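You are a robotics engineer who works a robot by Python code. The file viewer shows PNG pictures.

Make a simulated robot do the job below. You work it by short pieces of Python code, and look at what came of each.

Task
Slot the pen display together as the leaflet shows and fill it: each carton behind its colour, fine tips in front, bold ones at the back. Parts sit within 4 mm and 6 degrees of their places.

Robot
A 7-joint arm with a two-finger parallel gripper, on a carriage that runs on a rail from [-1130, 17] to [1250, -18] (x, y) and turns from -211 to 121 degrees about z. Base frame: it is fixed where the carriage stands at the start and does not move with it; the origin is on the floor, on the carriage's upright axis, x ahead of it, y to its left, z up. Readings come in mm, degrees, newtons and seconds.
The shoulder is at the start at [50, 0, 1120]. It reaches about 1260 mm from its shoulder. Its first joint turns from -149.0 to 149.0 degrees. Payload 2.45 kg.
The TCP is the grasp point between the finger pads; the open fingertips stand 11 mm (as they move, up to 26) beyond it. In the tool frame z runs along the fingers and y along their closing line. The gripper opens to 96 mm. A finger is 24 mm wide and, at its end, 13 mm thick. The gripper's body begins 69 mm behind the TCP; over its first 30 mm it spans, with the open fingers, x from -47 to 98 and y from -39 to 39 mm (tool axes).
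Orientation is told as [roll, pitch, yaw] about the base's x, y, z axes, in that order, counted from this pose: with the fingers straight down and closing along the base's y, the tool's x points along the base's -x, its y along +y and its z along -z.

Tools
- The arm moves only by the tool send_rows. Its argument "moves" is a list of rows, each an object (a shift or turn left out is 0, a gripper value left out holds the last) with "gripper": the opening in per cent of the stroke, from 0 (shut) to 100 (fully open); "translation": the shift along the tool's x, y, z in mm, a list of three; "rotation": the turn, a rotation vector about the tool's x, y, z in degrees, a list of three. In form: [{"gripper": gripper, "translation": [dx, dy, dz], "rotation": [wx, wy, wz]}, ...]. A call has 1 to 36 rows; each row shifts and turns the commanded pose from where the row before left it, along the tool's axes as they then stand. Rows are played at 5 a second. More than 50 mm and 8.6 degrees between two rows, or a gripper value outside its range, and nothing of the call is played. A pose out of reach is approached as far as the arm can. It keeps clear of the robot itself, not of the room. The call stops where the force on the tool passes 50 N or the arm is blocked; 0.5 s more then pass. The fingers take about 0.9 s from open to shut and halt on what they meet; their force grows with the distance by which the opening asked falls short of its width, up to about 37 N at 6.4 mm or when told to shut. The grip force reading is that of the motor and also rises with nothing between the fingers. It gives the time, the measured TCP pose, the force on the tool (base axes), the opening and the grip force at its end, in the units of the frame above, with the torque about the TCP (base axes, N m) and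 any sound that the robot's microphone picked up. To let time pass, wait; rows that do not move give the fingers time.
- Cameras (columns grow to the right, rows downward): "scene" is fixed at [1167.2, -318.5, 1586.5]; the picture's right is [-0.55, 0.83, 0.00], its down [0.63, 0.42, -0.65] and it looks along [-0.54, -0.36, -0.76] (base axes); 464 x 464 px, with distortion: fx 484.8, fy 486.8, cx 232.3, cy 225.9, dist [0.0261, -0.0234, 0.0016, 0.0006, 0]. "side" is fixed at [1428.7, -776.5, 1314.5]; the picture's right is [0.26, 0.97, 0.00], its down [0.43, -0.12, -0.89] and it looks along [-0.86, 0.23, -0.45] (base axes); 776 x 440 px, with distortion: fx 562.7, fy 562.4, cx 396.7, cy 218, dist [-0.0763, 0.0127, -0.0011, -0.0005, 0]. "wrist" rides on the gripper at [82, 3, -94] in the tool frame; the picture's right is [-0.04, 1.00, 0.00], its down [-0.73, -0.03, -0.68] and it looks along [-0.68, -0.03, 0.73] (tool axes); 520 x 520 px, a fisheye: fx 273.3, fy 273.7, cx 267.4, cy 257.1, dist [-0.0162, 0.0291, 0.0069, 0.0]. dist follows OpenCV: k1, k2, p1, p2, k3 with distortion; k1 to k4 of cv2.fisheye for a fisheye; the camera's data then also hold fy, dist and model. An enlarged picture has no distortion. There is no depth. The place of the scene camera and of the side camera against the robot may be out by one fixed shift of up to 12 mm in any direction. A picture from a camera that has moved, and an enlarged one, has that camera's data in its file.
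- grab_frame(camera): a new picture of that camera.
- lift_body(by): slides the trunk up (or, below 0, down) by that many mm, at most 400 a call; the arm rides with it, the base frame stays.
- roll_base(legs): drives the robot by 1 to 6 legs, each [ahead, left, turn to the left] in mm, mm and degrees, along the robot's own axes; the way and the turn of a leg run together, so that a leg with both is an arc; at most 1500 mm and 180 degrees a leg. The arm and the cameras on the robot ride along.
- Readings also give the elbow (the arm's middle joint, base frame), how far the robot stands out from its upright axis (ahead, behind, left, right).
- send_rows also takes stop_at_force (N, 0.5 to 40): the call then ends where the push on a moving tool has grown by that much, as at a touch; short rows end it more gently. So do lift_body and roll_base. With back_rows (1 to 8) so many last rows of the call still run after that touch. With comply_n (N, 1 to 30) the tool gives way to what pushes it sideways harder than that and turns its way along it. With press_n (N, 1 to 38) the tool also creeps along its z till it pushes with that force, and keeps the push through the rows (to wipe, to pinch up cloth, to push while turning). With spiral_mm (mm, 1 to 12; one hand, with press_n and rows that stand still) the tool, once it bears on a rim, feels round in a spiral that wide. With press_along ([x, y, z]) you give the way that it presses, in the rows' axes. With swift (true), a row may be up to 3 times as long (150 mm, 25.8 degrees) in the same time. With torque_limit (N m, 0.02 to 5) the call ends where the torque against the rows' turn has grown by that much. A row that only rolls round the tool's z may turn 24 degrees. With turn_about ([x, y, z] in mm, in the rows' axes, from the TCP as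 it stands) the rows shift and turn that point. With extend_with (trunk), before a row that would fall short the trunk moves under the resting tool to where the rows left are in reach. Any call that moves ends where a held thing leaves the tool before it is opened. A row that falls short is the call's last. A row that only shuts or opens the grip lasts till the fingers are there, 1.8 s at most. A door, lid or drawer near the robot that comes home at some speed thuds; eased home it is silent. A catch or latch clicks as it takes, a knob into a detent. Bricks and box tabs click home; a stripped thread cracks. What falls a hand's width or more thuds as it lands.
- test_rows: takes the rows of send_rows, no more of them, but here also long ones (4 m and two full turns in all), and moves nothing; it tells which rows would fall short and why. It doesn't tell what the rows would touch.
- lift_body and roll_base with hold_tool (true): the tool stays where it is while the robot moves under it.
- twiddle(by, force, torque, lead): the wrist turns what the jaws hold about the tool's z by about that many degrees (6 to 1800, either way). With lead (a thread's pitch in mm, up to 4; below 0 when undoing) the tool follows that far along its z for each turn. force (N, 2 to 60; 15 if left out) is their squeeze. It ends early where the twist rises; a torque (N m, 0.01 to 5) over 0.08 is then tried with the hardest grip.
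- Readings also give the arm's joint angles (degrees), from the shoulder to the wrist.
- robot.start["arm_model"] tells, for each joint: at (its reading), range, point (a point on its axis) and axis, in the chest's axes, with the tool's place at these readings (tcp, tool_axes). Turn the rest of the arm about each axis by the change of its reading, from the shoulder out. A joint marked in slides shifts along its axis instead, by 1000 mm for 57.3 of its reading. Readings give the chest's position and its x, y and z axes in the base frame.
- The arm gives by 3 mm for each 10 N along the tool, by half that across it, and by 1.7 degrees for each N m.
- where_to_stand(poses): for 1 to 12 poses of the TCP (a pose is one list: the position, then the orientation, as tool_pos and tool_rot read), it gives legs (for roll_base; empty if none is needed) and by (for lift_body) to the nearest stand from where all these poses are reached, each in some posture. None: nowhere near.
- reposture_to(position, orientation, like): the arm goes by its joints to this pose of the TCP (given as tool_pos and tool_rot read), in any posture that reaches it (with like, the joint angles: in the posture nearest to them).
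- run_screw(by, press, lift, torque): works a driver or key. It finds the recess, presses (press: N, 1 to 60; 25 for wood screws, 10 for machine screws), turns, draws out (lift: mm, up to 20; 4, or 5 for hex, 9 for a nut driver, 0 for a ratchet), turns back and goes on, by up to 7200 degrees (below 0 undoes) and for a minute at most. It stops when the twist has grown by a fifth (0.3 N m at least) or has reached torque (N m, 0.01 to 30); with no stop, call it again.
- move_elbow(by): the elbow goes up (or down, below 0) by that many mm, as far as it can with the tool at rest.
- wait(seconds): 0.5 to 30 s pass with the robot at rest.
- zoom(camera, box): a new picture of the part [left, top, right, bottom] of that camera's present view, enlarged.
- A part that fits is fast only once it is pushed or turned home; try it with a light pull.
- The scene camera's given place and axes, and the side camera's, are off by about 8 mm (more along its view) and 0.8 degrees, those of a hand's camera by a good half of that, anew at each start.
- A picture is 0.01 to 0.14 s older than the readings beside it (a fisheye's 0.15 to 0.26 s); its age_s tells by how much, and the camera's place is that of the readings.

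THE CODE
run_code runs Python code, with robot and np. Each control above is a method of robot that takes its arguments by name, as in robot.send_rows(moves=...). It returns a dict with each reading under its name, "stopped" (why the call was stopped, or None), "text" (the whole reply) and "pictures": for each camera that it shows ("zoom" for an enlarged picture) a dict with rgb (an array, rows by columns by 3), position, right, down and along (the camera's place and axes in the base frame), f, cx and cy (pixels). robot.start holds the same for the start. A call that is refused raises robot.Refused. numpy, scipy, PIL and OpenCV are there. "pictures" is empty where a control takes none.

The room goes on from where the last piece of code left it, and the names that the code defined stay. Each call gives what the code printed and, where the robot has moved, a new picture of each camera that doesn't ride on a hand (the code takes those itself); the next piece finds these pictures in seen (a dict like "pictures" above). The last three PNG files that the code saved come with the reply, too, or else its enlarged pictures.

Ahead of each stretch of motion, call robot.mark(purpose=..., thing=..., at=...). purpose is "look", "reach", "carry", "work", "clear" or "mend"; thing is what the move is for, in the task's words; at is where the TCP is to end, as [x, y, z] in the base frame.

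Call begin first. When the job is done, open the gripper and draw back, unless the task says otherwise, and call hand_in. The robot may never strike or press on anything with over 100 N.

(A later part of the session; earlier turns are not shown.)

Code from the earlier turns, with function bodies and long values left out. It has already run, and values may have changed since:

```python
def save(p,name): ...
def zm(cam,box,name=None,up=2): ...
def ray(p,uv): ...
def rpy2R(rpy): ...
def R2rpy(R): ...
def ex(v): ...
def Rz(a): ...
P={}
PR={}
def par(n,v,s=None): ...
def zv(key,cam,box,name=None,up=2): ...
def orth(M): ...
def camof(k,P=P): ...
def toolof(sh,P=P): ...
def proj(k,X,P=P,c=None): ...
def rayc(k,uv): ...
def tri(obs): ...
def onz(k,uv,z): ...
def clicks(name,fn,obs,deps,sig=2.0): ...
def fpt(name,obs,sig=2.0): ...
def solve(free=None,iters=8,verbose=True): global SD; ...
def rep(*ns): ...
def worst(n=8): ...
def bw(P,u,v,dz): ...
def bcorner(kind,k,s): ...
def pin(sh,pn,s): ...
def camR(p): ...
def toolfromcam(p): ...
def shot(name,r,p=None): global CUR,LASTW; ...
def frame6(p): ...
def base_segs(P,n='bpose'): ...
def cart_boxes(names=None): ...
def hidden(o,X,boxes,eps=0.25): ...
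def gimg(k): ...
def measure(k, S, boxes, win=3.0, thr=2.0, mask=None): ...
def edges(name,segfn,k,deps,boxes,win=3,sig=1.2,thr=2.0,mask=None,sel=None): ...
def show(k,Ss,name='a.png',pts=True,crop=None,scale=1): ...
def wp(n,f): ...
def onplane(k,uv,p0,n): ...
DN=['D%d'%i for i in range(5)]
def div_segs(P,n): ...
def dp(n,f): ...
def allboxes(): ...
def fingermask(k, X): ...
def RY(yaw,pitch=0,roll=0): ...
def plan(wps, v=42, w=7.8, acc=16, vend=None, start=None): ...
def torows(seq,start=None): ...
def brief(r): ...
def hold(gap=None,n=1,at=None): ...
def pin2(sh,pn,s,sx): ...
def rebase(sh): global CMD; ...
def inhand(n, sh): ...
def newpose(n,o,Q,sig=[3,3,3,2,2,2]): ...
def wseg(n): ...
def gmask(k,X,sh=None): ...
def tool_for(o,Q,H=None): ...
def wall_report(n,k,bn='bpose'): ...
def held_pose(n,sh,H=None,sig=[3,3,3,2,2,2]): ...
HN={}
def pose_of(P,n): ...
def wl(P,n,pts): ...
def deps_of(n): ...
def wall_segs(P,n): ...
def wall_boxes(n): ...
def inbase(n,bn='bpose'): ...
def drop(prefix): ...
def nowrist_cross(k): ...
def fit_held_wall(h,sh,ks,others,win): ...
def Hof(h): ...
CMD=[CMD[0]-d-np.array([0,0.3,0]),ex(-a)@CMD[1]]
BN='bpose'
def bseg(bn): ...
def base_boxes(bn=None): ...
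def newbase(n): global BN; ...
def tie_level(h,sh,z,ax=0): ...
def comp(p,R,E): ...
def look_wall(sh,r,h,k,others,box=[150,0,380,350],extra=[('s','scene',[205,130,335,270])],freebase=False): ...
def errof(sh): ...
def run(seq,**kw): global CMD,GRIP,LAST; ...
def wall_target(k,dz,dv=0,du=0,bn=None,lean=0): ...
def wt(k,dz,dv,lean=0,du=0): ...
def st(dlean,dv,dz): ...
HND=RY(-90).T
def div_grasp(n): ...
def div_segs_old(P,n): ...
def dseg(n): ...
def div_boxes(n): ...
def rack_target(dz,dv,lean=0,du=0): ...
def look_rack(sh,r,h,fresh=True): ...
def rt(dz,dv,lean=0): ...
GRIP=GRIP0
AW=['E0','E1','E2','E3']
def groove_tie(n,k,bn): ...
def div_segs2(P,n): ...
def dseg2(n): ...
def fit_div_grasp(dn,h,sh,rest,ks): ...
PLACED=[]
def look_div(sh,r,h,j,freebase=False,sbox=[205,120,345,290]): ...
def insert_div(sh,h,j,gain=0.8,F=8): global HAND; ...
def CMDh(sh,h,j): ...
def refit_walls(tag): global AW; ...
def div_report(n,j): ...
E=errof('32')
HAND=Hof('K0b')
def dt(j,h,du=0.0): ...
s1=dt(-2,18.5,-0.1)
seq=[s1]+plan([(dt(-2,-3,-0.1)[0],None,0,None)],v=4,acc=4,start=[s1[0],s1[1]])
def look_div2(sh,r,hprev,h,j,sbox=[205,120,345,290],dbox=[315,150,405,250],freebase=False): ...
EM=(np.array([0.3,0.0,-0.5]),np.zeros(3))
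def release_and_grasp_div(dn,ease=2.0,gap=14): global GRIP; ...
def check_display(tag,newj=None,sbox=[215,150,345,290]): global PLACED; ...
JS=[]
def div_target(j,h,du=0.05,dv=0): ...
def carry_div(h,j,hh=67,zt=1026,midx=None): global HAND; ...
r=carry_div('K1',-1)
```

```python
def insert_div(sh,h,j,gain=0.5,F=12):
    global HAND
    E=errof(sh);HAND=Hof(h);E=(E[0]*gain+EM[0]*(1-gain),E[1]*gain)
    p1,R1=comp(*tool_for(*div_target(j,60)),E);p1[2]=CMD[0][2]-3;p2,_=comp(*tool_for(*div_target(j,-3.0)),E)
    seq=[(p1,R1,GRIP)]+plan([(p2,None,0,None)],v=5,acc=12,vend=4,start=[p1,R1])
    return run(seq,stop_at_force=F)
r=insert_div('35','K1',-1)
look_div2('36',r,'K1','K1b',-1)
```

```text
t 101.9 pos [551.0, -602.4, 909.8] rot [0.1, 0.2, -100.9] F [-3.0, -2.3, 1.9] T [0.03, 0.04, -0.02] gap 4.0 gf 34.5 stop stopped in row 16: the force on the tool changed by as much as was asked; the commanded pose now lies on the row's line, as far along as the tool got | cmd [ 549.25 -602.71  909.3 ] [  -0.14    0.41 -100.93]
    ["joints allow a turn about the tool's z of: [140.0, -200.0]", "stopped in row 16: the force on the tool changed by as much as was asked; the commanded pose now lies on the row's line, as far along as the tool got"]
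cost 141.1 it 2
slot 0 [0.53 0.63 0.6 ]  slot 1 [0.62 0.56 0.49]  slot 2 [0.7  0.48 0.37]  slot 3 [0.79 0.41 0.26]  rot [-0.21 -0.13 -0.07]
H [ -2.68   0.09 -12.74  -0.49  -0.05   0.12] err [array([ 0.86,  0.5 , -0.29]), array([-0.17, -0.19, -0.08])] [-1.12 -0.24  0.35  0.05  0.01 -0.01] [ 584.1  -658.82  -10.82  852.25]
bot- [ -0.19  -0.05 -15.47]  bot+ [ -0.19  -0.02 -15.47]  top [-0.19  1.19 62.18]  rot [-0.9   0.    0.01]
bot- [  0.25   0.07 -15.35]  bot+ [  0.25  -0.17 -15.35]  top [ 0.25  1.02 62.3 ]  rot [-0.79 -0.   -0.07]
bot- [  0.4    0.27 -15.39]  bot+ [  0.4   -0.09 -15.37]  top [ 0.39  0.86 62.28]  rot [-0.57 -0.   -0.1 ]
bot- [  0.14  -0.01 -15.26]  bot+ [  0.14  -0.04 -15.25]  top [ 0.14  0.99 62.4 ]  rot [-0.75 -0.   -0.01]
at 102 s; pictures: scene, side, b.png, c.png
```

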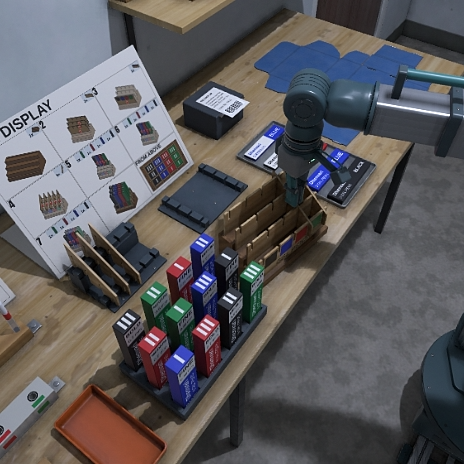

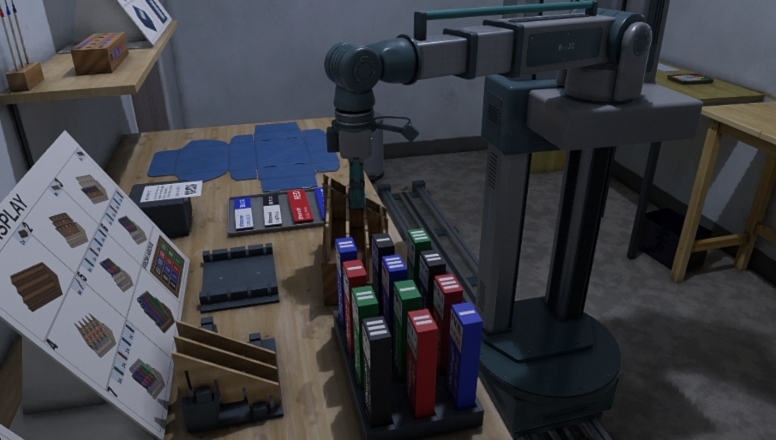

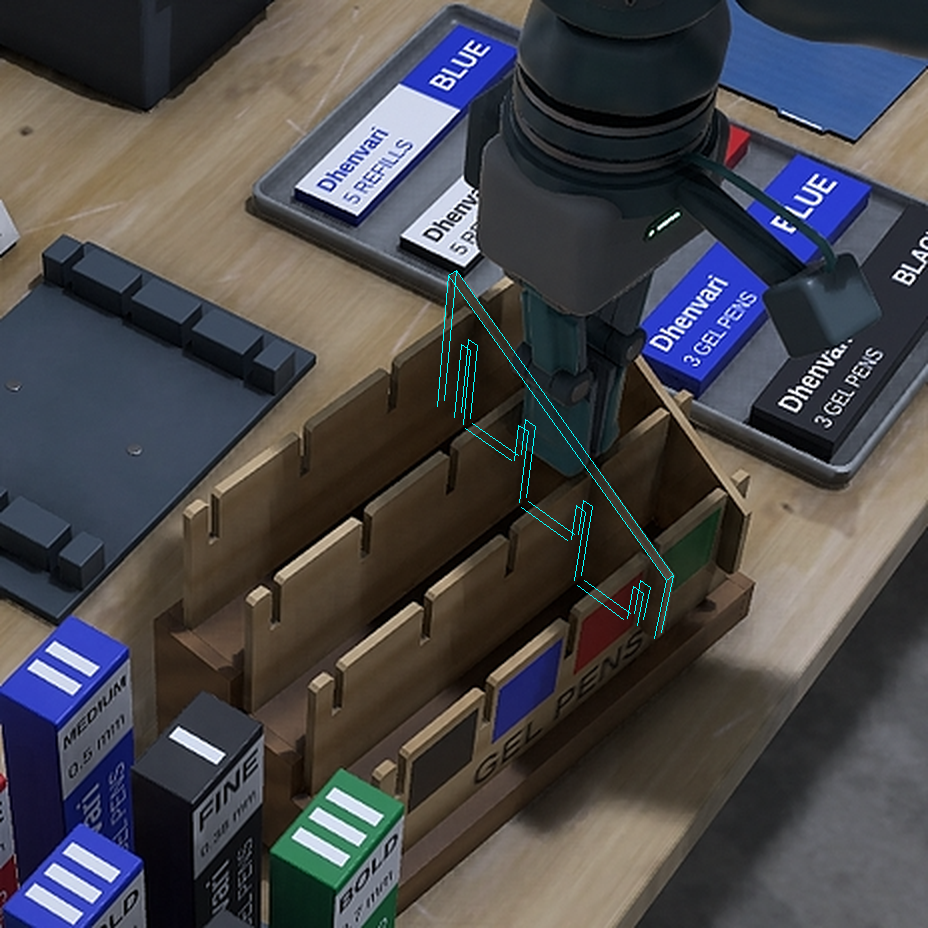

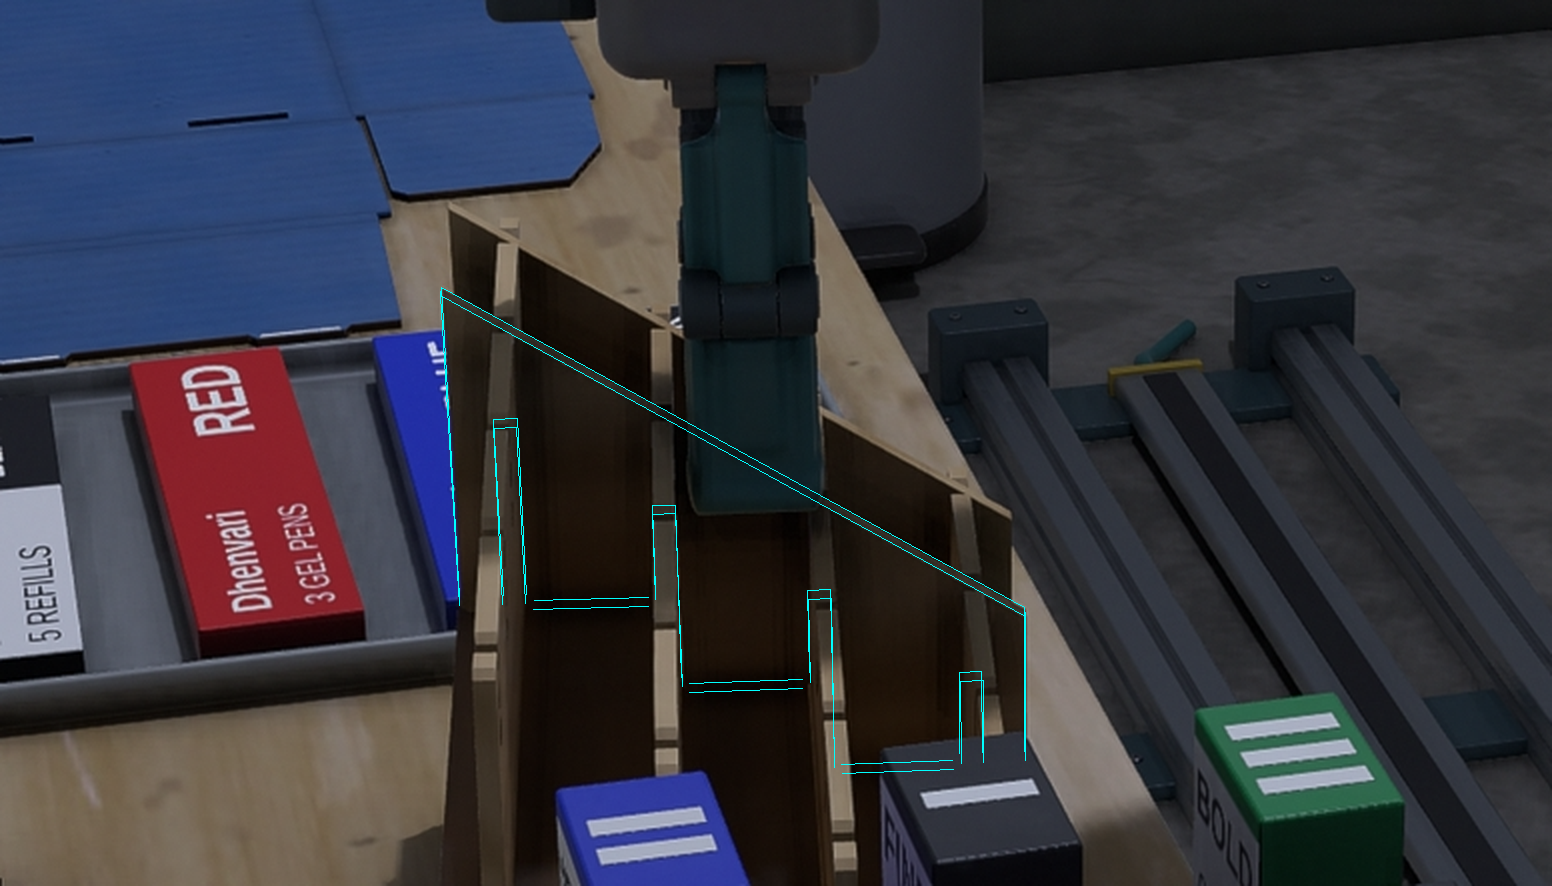

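```python
EM=(np.array([0.5,-0.1,0.0]),np.zeros(3))
r=release_and_grasp_div('D2',ease=0)
shot('37',r);zv('w37a','wrist',[170,60,400,360]);zv('d37','side',[165,260,300,400])
fit_div_grasp('D2','K2','37',DN[3:],['w37a','d37'])
check_display('37',-1)
assert 3.3<r['finger_gap']<4.6 and all(abs(P[n][2]-div_target(0,0)[0][2])<1.5 for n in PLACED)
r=carry_div('K2',0,zt=1030)
look_div('38',r,'K2',0)
```

```text
t 102.6 pos [550.3, -600.6, 909.7] rot [-0.4, 0.4, -101.1] F [0.0, 0.4, -0.1] T [0.01, -0.02, -0.05] gap 14.0 gf 0.1 stop None | cmd [ 549.25 -602.71  909.3 ] [  -0.14    0.41 -100.93]
    ['mean force: [-0.89, -0.71, 0.42]', "joints allow a turn about the tool's z of: [140.0, -200.0]"]
15
t 106.9 pos [827.7, -827.4, 879.1] rot [0.1, 0.0, -91.1] F [0.6, 0.1, 0.3] T [0.01, -0.04, 0.03] gap 4.1 gf 34.3 stop None | cmd [ 827.18 -829.29  875.26] [  0.     0.   -90.92]
    ['mean force: [0.09, -0.19, -0.04]', "joints allow a turn about the tool's z of: [140.0, -200.0]"]
cost 40.1 it 2
H [ -3.54   0.01 -10.48  -0.17  -0.34  -0.05] tcp in divider frame [ -0.07   3.57 -10.46] err (array([0.08392805, 0.59799685, 1.79408707]), array([ 0.12668315, -0.00502743, -0.17028256])) [-1.26  0.02  0.74 -0.    0.01  0.03]
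cost 85.6 it 2
[ 584.03 -658.73  -10.84  852.25]
slot 0 [-0.39  0.17 -0.05]  slot 1 [-0.24  0.19 -0.02]  slot 2 [-0.08  0.21  0.01]  slot 3 [0.07 0.23 0.03]  rot [ 0.05 -0.16 -0.18]
slot 0 [0.11 0.27 0.08]  slot 1 [0.19 0.28 0.09]  slot 2 [0.27 0.28 0.09]  slot 3 [0.35 0.28 0.1 ]  rot [ 0.01 -0.17 -0.04]
bot- [ -0.02  -0.12 -15.59]  bot+ [ -0.02  -0.02 -15.6 ]  top [-0.02  0.04 62.07]  rot [-0.08  0.    0.03]
bot- [  0.18  -0.04 -15.51]  bot+ [  0.18  -0.14 -15.51]  top [ 0.18  0.06 62.15]  rot [-0.11  0.   -0.03]
bot- [  0.31   0.19 -15.36]  bot+ [  0.31   0.03 -15.36]  top [ 0.31  0.15 62.3 ]  rot [-0.03  0.   -0.05]
bot- [  0.23  -0.04 -15.47]  bot+ [  0.23   0.02 -15.47]  top [ 0.23  0.26 62.19]  rot [-0.2   0.    0.02]
15 clearance 17.1
t 110.3 pos [593.0, -606.9, 980.1] rot [0.1, 0.6, -100.7] F [-1.4, 0.5, -0.1] T [0.03, -0.02, 0.01] gap 4.1 gf 34.8 stop None | cmd [ 592.81 -610.2   977.84] [  -0.17    0.17 -100.82]
    ["joints allow a turn about the tool's z of: [140.0, -200.0]"]
cost 139.6 it 2
back-bot [ 0.43  0.96 68.98]  front-bot [ 0.28  1.33 69.84]  top [-0.03  0.59 69.4 ]  rot [ 0.54 -0.38  0.26]
H [ -3.54  -0.01 -10.44  -0.17  -0.44   0.06] err [array([0.38, 0.34, 2.47]), array([ 0.51, -0.2 ,  0.17])] [-1.1   0.19  1.16  0.05  0.03 -0.01] [ 584.03 -658.73  -10.84  852.25]
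at 110 s; pictures: scene, side, a.png, b.png, c.png
```

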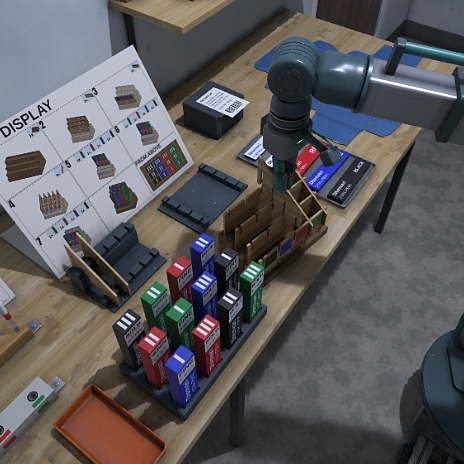

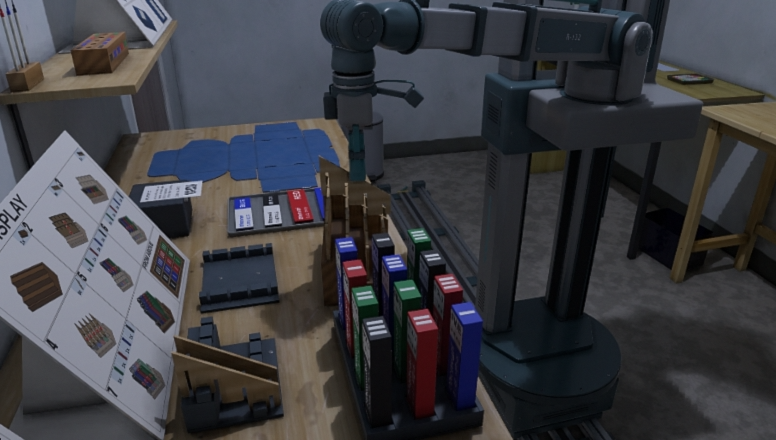

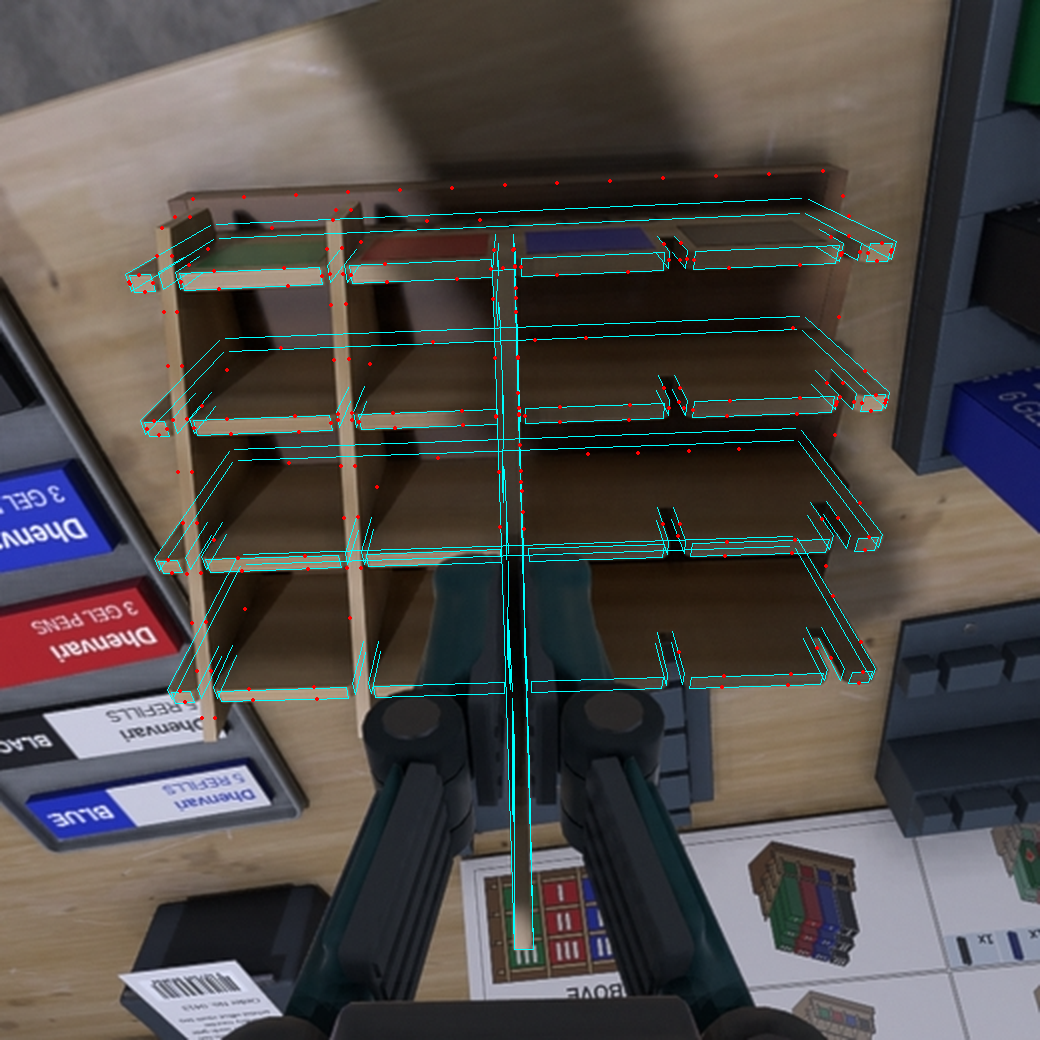

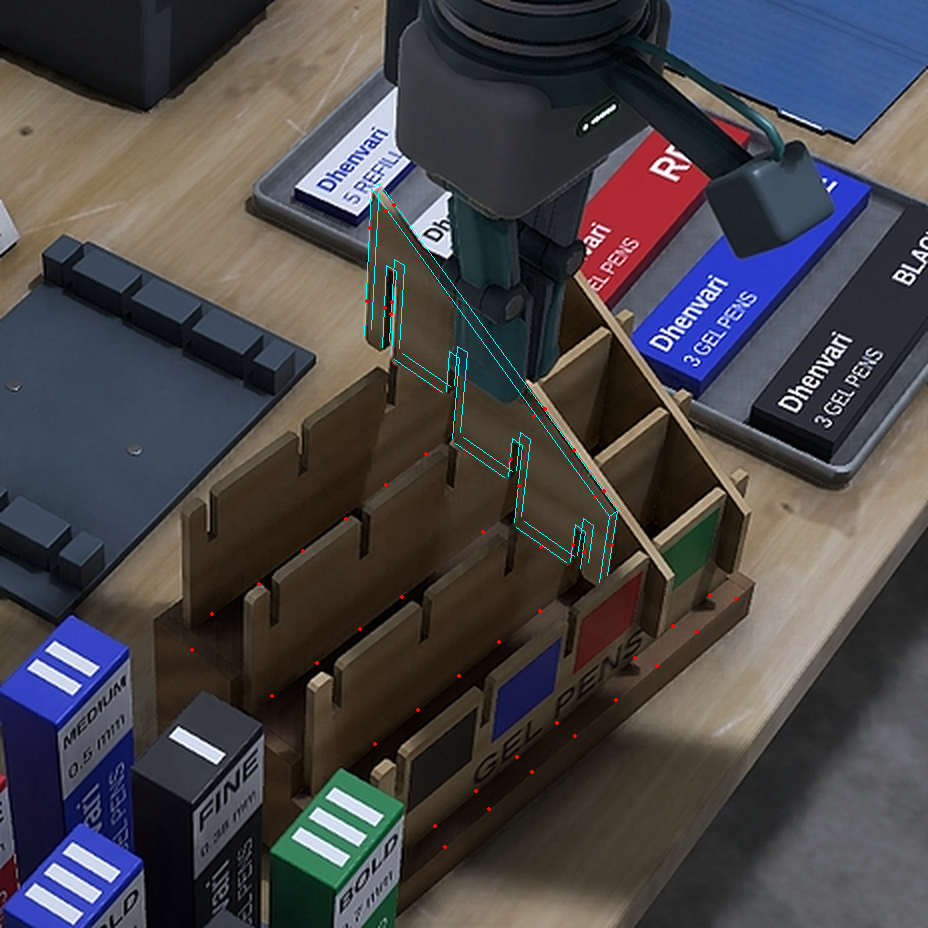

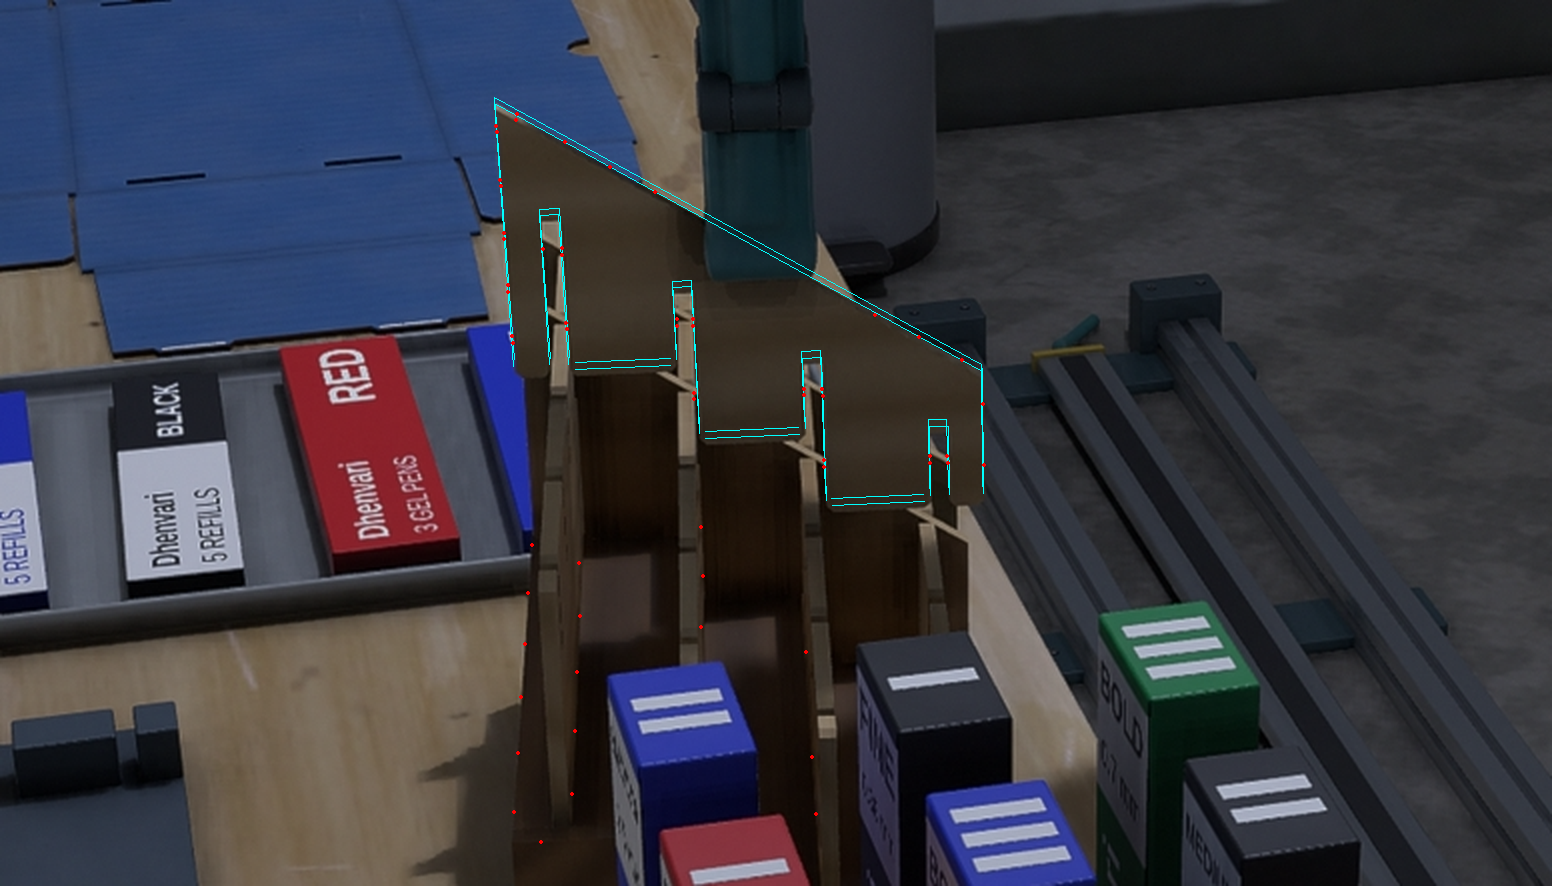

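```python
r=insert_div('38','K2',0)
look_div2('39',r,'K2','K2b',0)
```

```text
t 113.7 pos [591.5, -608.3, 913.0] rot [-0.2, -0.1, -101.1] F [0.7, -3.3, 11.0] T [-0.09, -0.04, 0.04] gap 4.1 gf 34.8 stop None | cmd [ 592.85 -610.41  906.65] [  -0.49   -0.1  -100.99]
    ["joints allow a turn about the tool's z of: [130.0, -200.0]"]
cost 141.3 it 2
slot 0 [-0.84  0.92  1.04]  slot 1 [-0.79  0.71  0.72]  slot 2 [-0.75  0.5   0.41]  slot 3 [-0.7   0.3   0.09]  rot [-0.59  0.05 -0.12]
H [ -3.43  -0.06 -10.13  -0.63  -0.17   0.05] err [array([-0.01,  1.3 ,  5.09]), array([ 0.08, -0.29, -0.02])] [-1.44  0.69 -0.19  0.06  0.06 -0.02] [ 584.03 -658.73  -10.84  852.25]
bot- [ -0.4   -0.16 -15.49]  bot+ [ -0.4   -0.02 -15.49]  top [-0.4   1.01 62.16]  rot [-0.82  0.    0.04]
bot- [ -0.44   0.1  -15.45]  bot+ [ -0.44  -0.08 -15.39]  top [-0.46  0.89 62.24]  rot [-0.65 -0.02 -0.05]
bot- [ -0.54   0.22 -15.28]  bot+ [ -0.54  -0.06 -15.25]  top [-0.55  0.57 62.4 ]  rot [-0.36 -0.01 -0.08]
bot- [ -0.53   0.01 -15.35]  bot+ [ -0.53   0.04 -15.33]  top [-0.54  0.51 62.32]  rot [-0.36 -0.01  0.01]
at 114 s; pictures: scene, side, b.png, c.png
```

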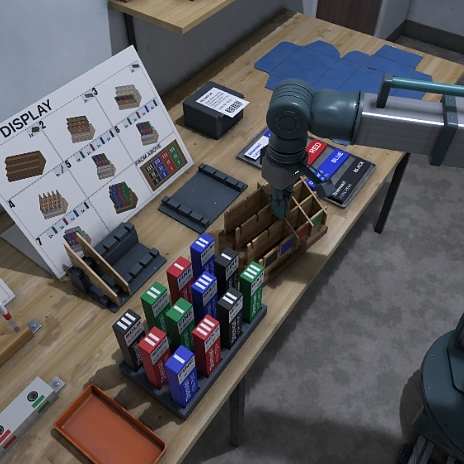

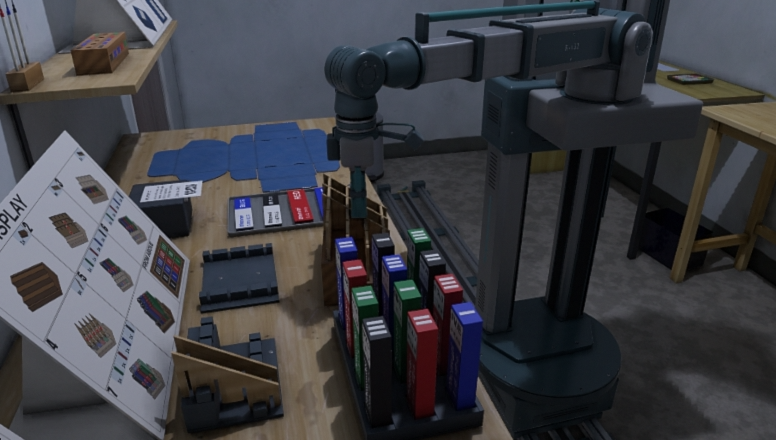

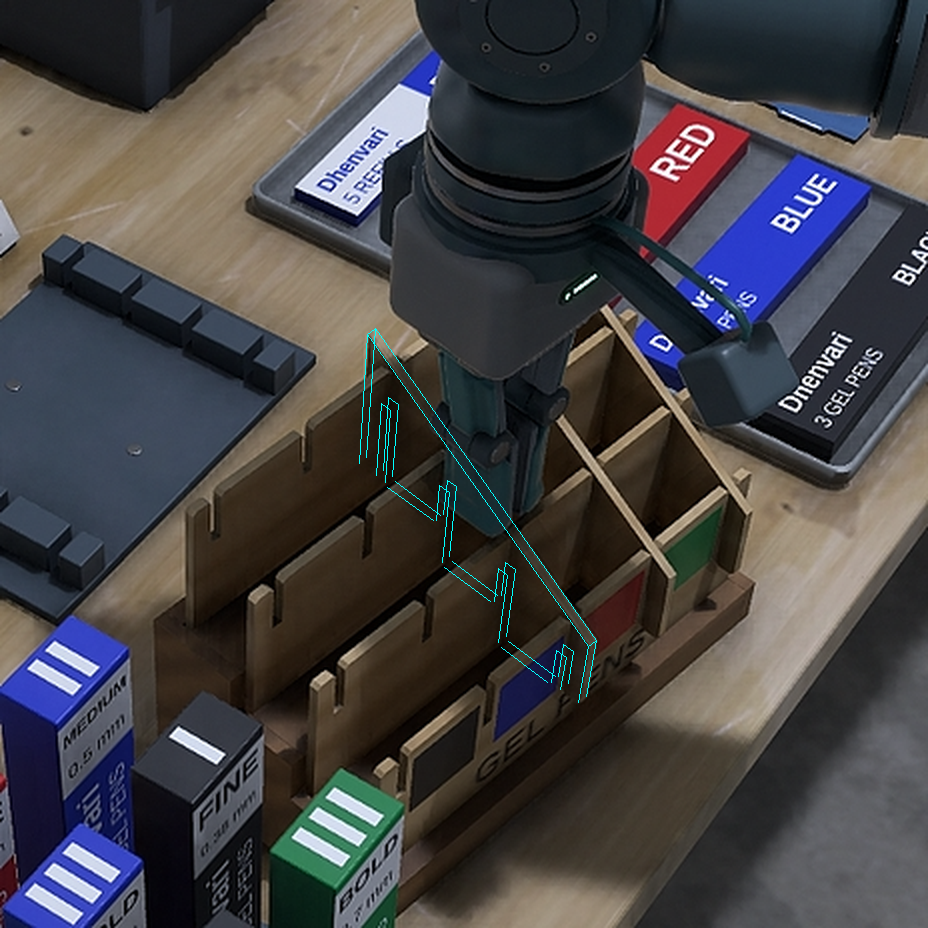

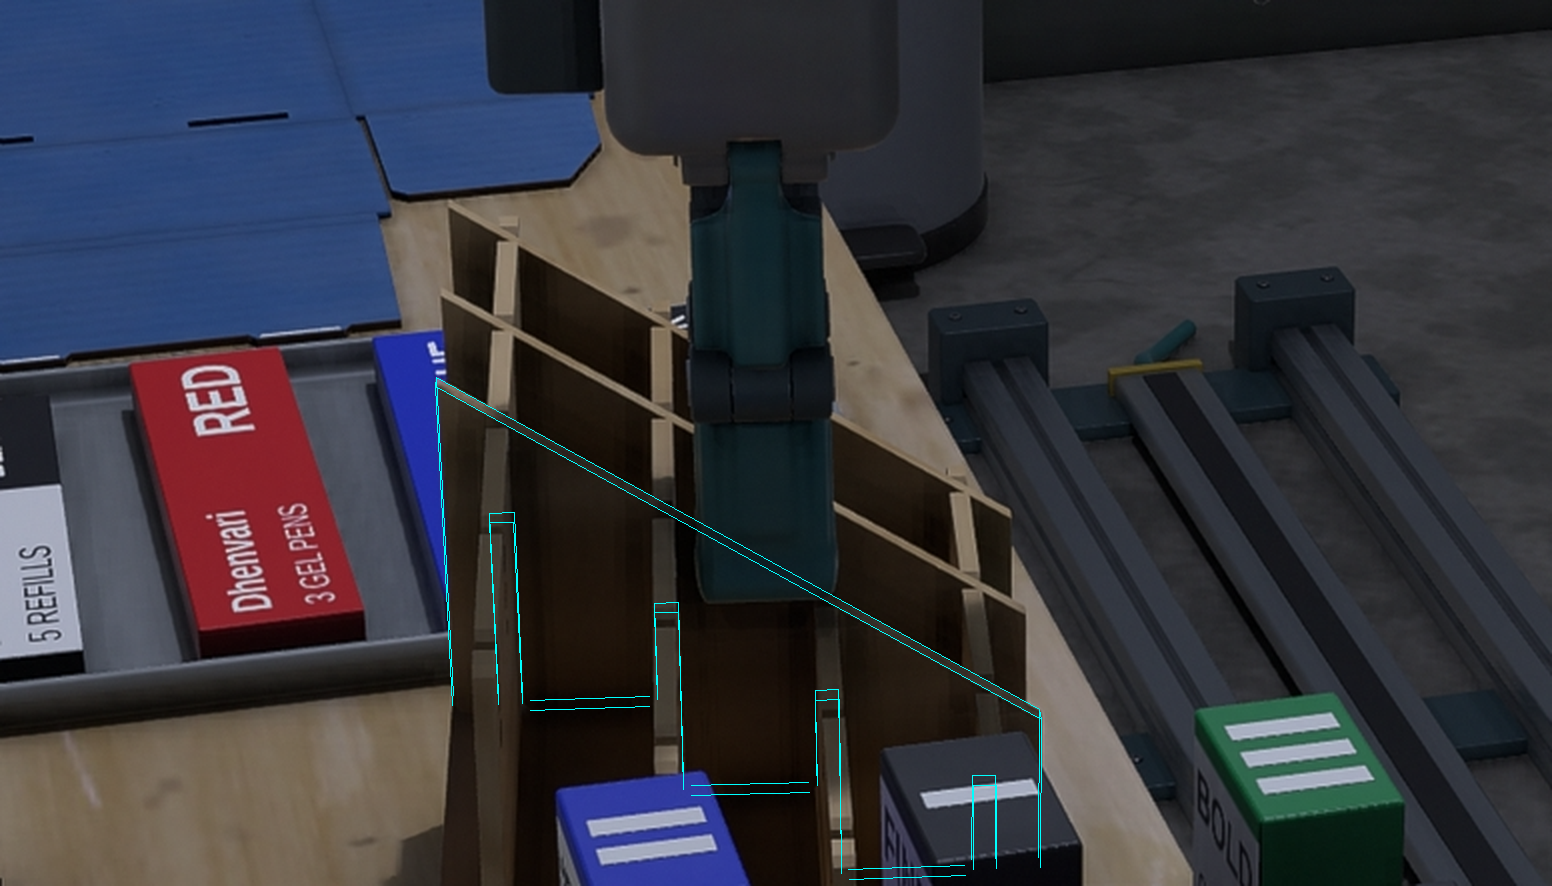

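```python
GL=np.array([0,2.7,-12.8]);EM=(np.array([0.3,0.2,0.8]),np.zeros(3))
r=release_and_grasp_div('D3',ease=3.3)
shot('40',r);zv('w40a','wrist',[170,60,400,360]);zv('d40','side',[165,260,300,400])
fit_div_grasp('D3','K3','40',DN[4:],['w40a','d40'])
check_display('40',0)
assert 3.3<r['finger_gap']<4.6 and all(abs(P[n][2]-div_target(0,0)[0][2])<1.5 for n in PLACED)
r=carry_div('K3',1,zt=1034,midx=770)
look_div('41',r,'K3',1)
```

```text
t 114.5 pos [594.4, -607.0, 910.8] rot [-0.3, 0.0, -101.1] F [-0.3, 0.0, 0.2] T [0.03, -0.02, 0.0] gap 13.9 gf 0.1 stop None | cmd [ 592.85 -610.41  909.95] [  -0.49   -0.1  -100.99]
    ["joints allow a turn about the tool's z of: [130.0, -200.0]"]
15
t 118.4 pos [858.1, -829.9, 876.2] rot [0.2, 0.2, -90.8] F [0.0, 0.0, 0.7] T [-0.03, -0.06, 0.04] gap 3.9 gf 34.3 stop None | cmd [ 857.24 -830.34  873.85] [  0.     0.   -90.84]
    ['mean force: [0.35, -0.19, -0.06]', "joints allow a turn about the tool's z of: [140.0, -200.0]"]
cost 26.5 it 2
H [ -1.97  -0.03 -12.25  -0.09  -0.58  -0.14] tcp in divider frame [ -0.1    1.99 -12.24] err (array([-0.82002264, -0.32834973,  1.47832855]), array([ 0.03969382, -0.25960114,  0.03017466])) [-1.65  0.73 -0.21  0.01  0.   -0.  ]
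cost 106.4 it 2
[ 583.45 -658.71  -10.83  852.25]
slot 0 [ 0.06  0.32 -1.36]  slot 1 [-0.02  0.48 -1.11]  slot 2 [-0.09  0.64 -0.87]  slot 3 [-0.16  0.8  -0.62]  rot [ 0.46 -0.11  0.21]
slot 0 [-0.02  0.42  0.22]  slot 1 [-0.01  0.4   0.19]  slot 2 [0.01 0.38 0.16]  slot 3 [0.02 0.36 0.13]  rot [-0.06  0.11 -0.1 ]
slot 0 [-0.37  0.4   0.2 ]  slot 1 [-0.38  0.39  0.19]  slot 2 [-0.4   0.38  0.17]  slot 3 [-0.42  0.37  0.15]  rot [-0.03  0.11 -0.04]
bot- [ -0.44  -0.07 -15.56]  bot+ [ -0.44   0.03 -15.57]  top [-0.43  0.77 62.1 ]  rot [-0.58  0.    0.03]
bot- [ -0.21   0.   -15.4 ]  bot+ [ -0.21  -0.05 -15.41]  top [-0.21  0.37 62.26]  rot [-0.29  0.   -0.01]
bot- [ -0.03   0.2  -15.36]  bot+ [ -0.03   0.06 -15.36]  top [-0.03  0.39 62.3 ]  rot [-0.19 -0.   -0.04]
bot- [ -0.03   0.04 -15.42]  bot+ [ -0.03  -0.03 -15.41]  top [-0.03  0.35 62.24]  rot [-0.25 -0.   -0.02]
15 clearance 22.8
t 121.9 pos [636.1, -618.2, 977.0] rot [-0.1, 0.2, -100.9] F [0.7, -0.3, -0.4] T [-0.01, 0.0, -0.01] gap 3.9 gf 34.7 stop None | cmd [ 635.82 -620.38  975.26] [  -0.29    0.09 -100.76]
    ["joints allow a turn about the tool's z of: [130.0, -200.0]"]
cost 176.7 it 2
back-bot [-0.12  1.93 67.13]  front-bot [ 0.42  2.18 67.7 ]  top [-0.5   1.69 67.41]  rot [ 0.35 -0.63 -0.07]
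H [ -2.08  -0.23 -12.11  -0.1   -0.74  -0.08] err [array([0.04, 1.97, 1.36]), array([ 0.32, -0.25, -0.05])] [-0.08  0.44 -0.36  0.15 -0.02  0.05] [ 583.45 -658.71  -10.83  852.25]
at 122 s; pictures: scene, side, a.png, b.png, c.png
```

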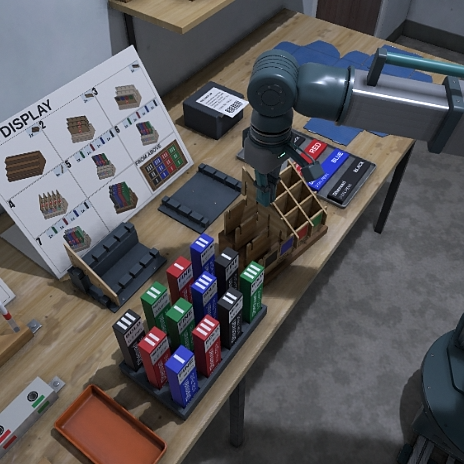

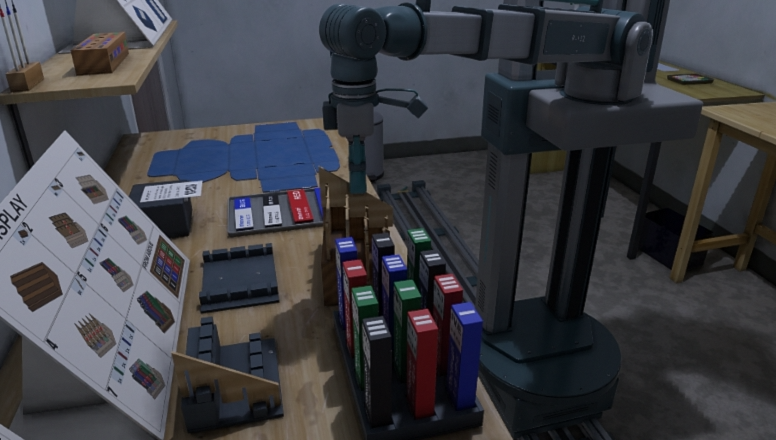

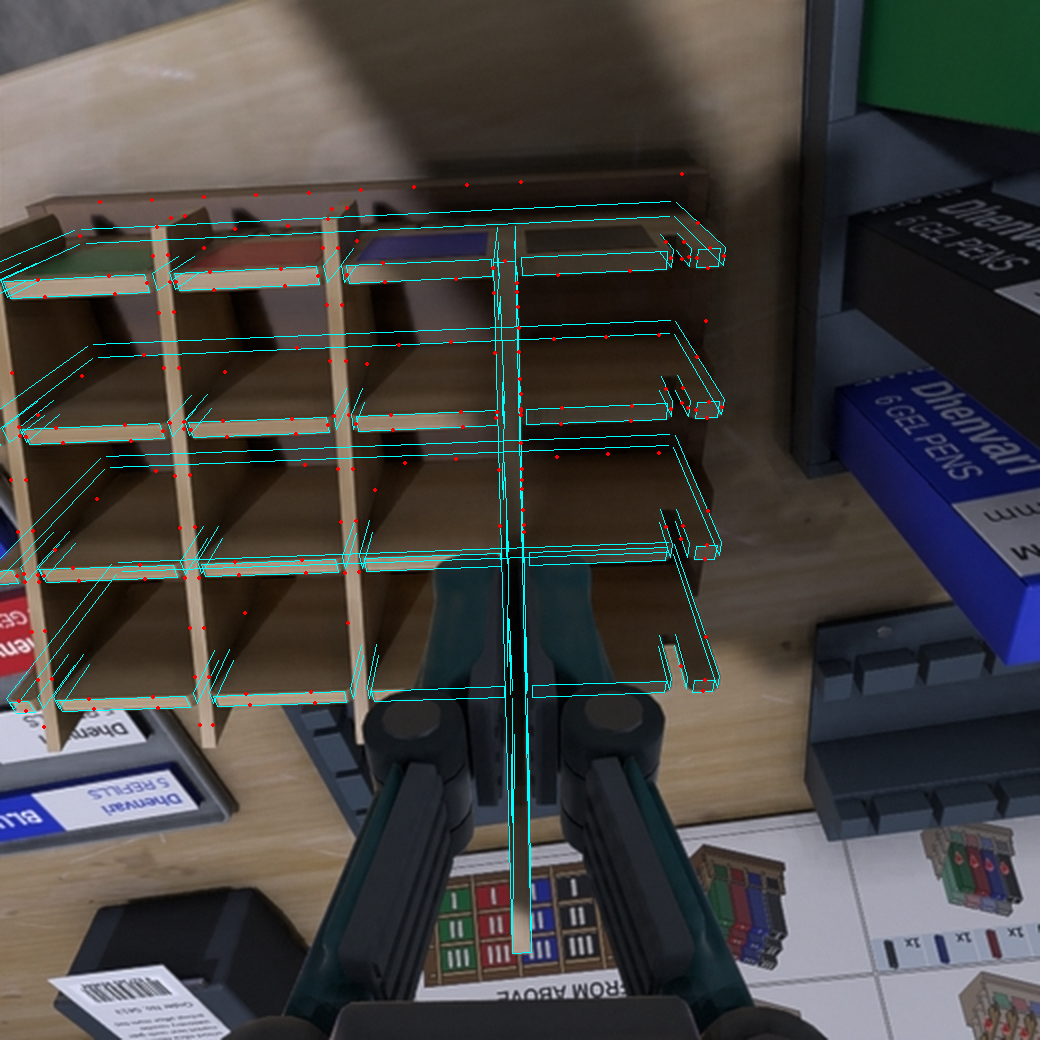

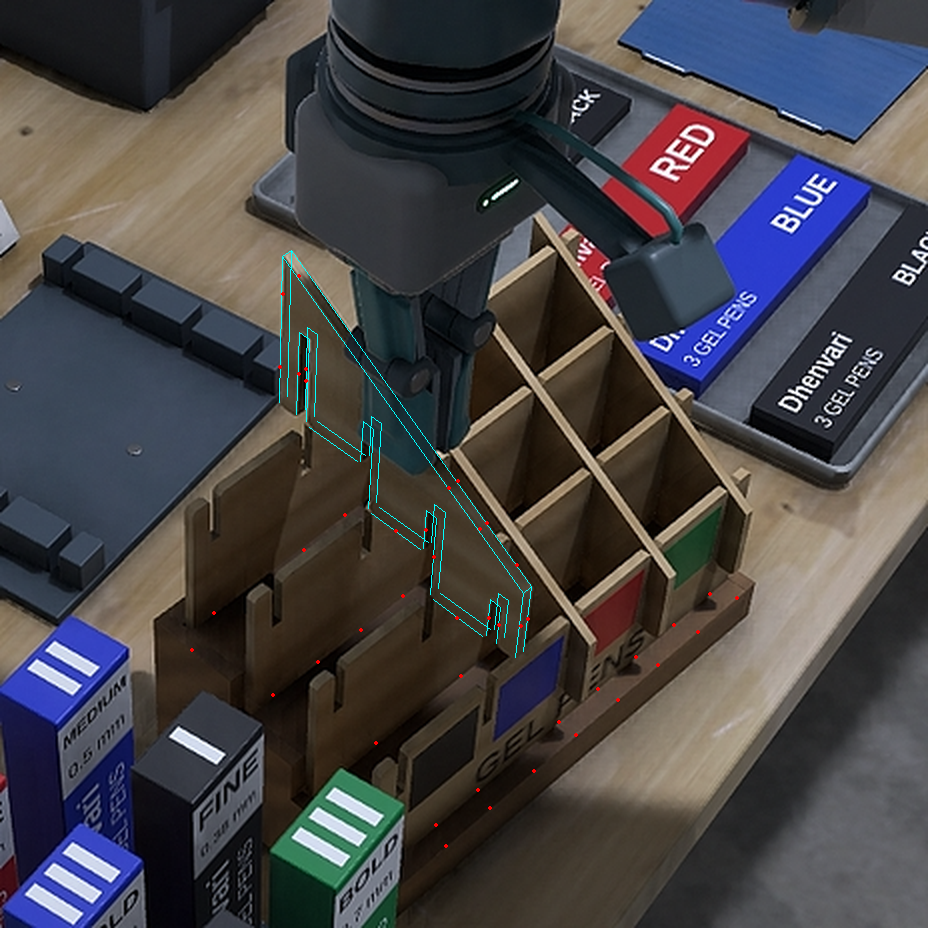

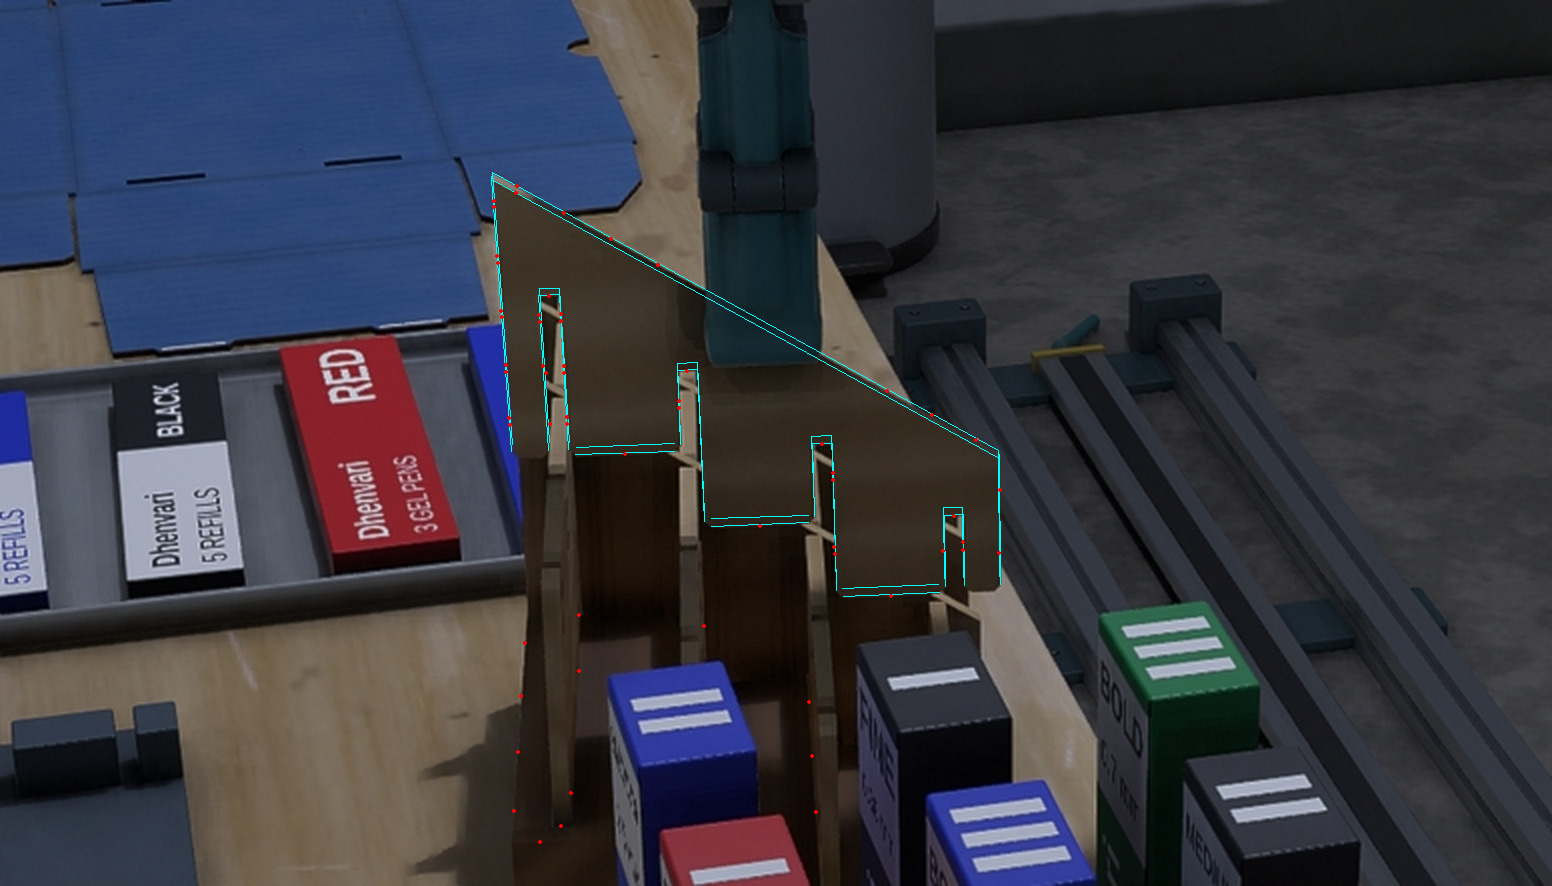

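```python
import inspect
r=insert_div('41','K3',1)
print(r['text'])
look_div2('42',r,'K3','K3b',1)
```

```text
t 125.4 pos [637.1, -620.8, 910.1] rot [-0.9, 0.1, -100.9] F [-1.2, -0.4, 6.8] T [-0.03, 0.03, -0.01] gap 3.9 gf 35.2 stop None | cmd [ 636.08 -621.18  905.12] [  -0.83   -0.08 -100.72]
    ["joints allow a turn about the tool's z of: [130.0, -200.0]"]
clock: 125.4
tool_pos: [637.1, -620.8, 910.1]
tool_rot: [-0.9, 0.1, -100.9]
force: [-1.2, -0.4, 6.8]
wrist_torque: [-0.03, 0.03, -0.01]
finger_gap: 3.9
finger_force: 35.2
joint angles: [63.9, 90.5, 6.3, 6.5, -0.6, -91.2, 36.4]
elbow: [597.4, -529.1, 1126.1]
joints allow a turn about the tool's z of: [130.0, -200.0]
trunk travel left (down, up): [-625.0, 85.0]
robot x, y, heading: [294.4, -2.8, -0.6]
stands out: [1165.0, 1637.0, 249.0, 663.0]
chest position: [295.7, -5.2, 1119.3]
chest axes: [[1.0, -0.0089, 0.0003], [0.0089, 1.0, -0.0003], [-0.0003, 0.0003, 1.0]]
cost 94.3 it 2
slot 0 [ 0.7  -0.54  0.29]  slot 1 [ 0.63 -0.53  0.31]  slot 2 [ 0.56 -0.53  0.32]  slot 3 [ 0.49 -0.52  0.33]  rot [ 0.02  0.37 -0.11]
H [ -2.65  -0.23 -11.76  -0.12  -0.52  -0.11] err [array([1.05, 0.94, 4.74]), array([ 0.23,  0.01, -0.11])] [-0.99 -0.16 -0.48  0.06  0.02 -0.01] [ 583.45 -658.71  -10.83  852.25]
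bot- [  0.3   -0.03 -15.47]  bot+ [  0.3   -0.14 -15.48]  top [ 0.3  -0.33 62.18]  rot [ 0.18  0.   -0.03]
bot- [  0.43   0.02 -15.43]  bot+ [  0.43  -0.04 -15.43]  top [ 0.43 -0.31 62.23]  rot [ 0.22  0.   -0.01]
bot- [  0.38   0.04 -15.39]  bot+ [  0.38  -0.09 -15.4 ]  top [ 0.38 -0.3  62.27]  rot [ 0.21  0.   -0.04]
bot- [  0.33  -0.04 -15.42]  bot+ [  0.33   0.   -15.42]  top [ 0.33 -0.21 62.24]  rot [0.14 0.   0.01]
at 125 s; pictures: scene, side, b.png, c.png
```

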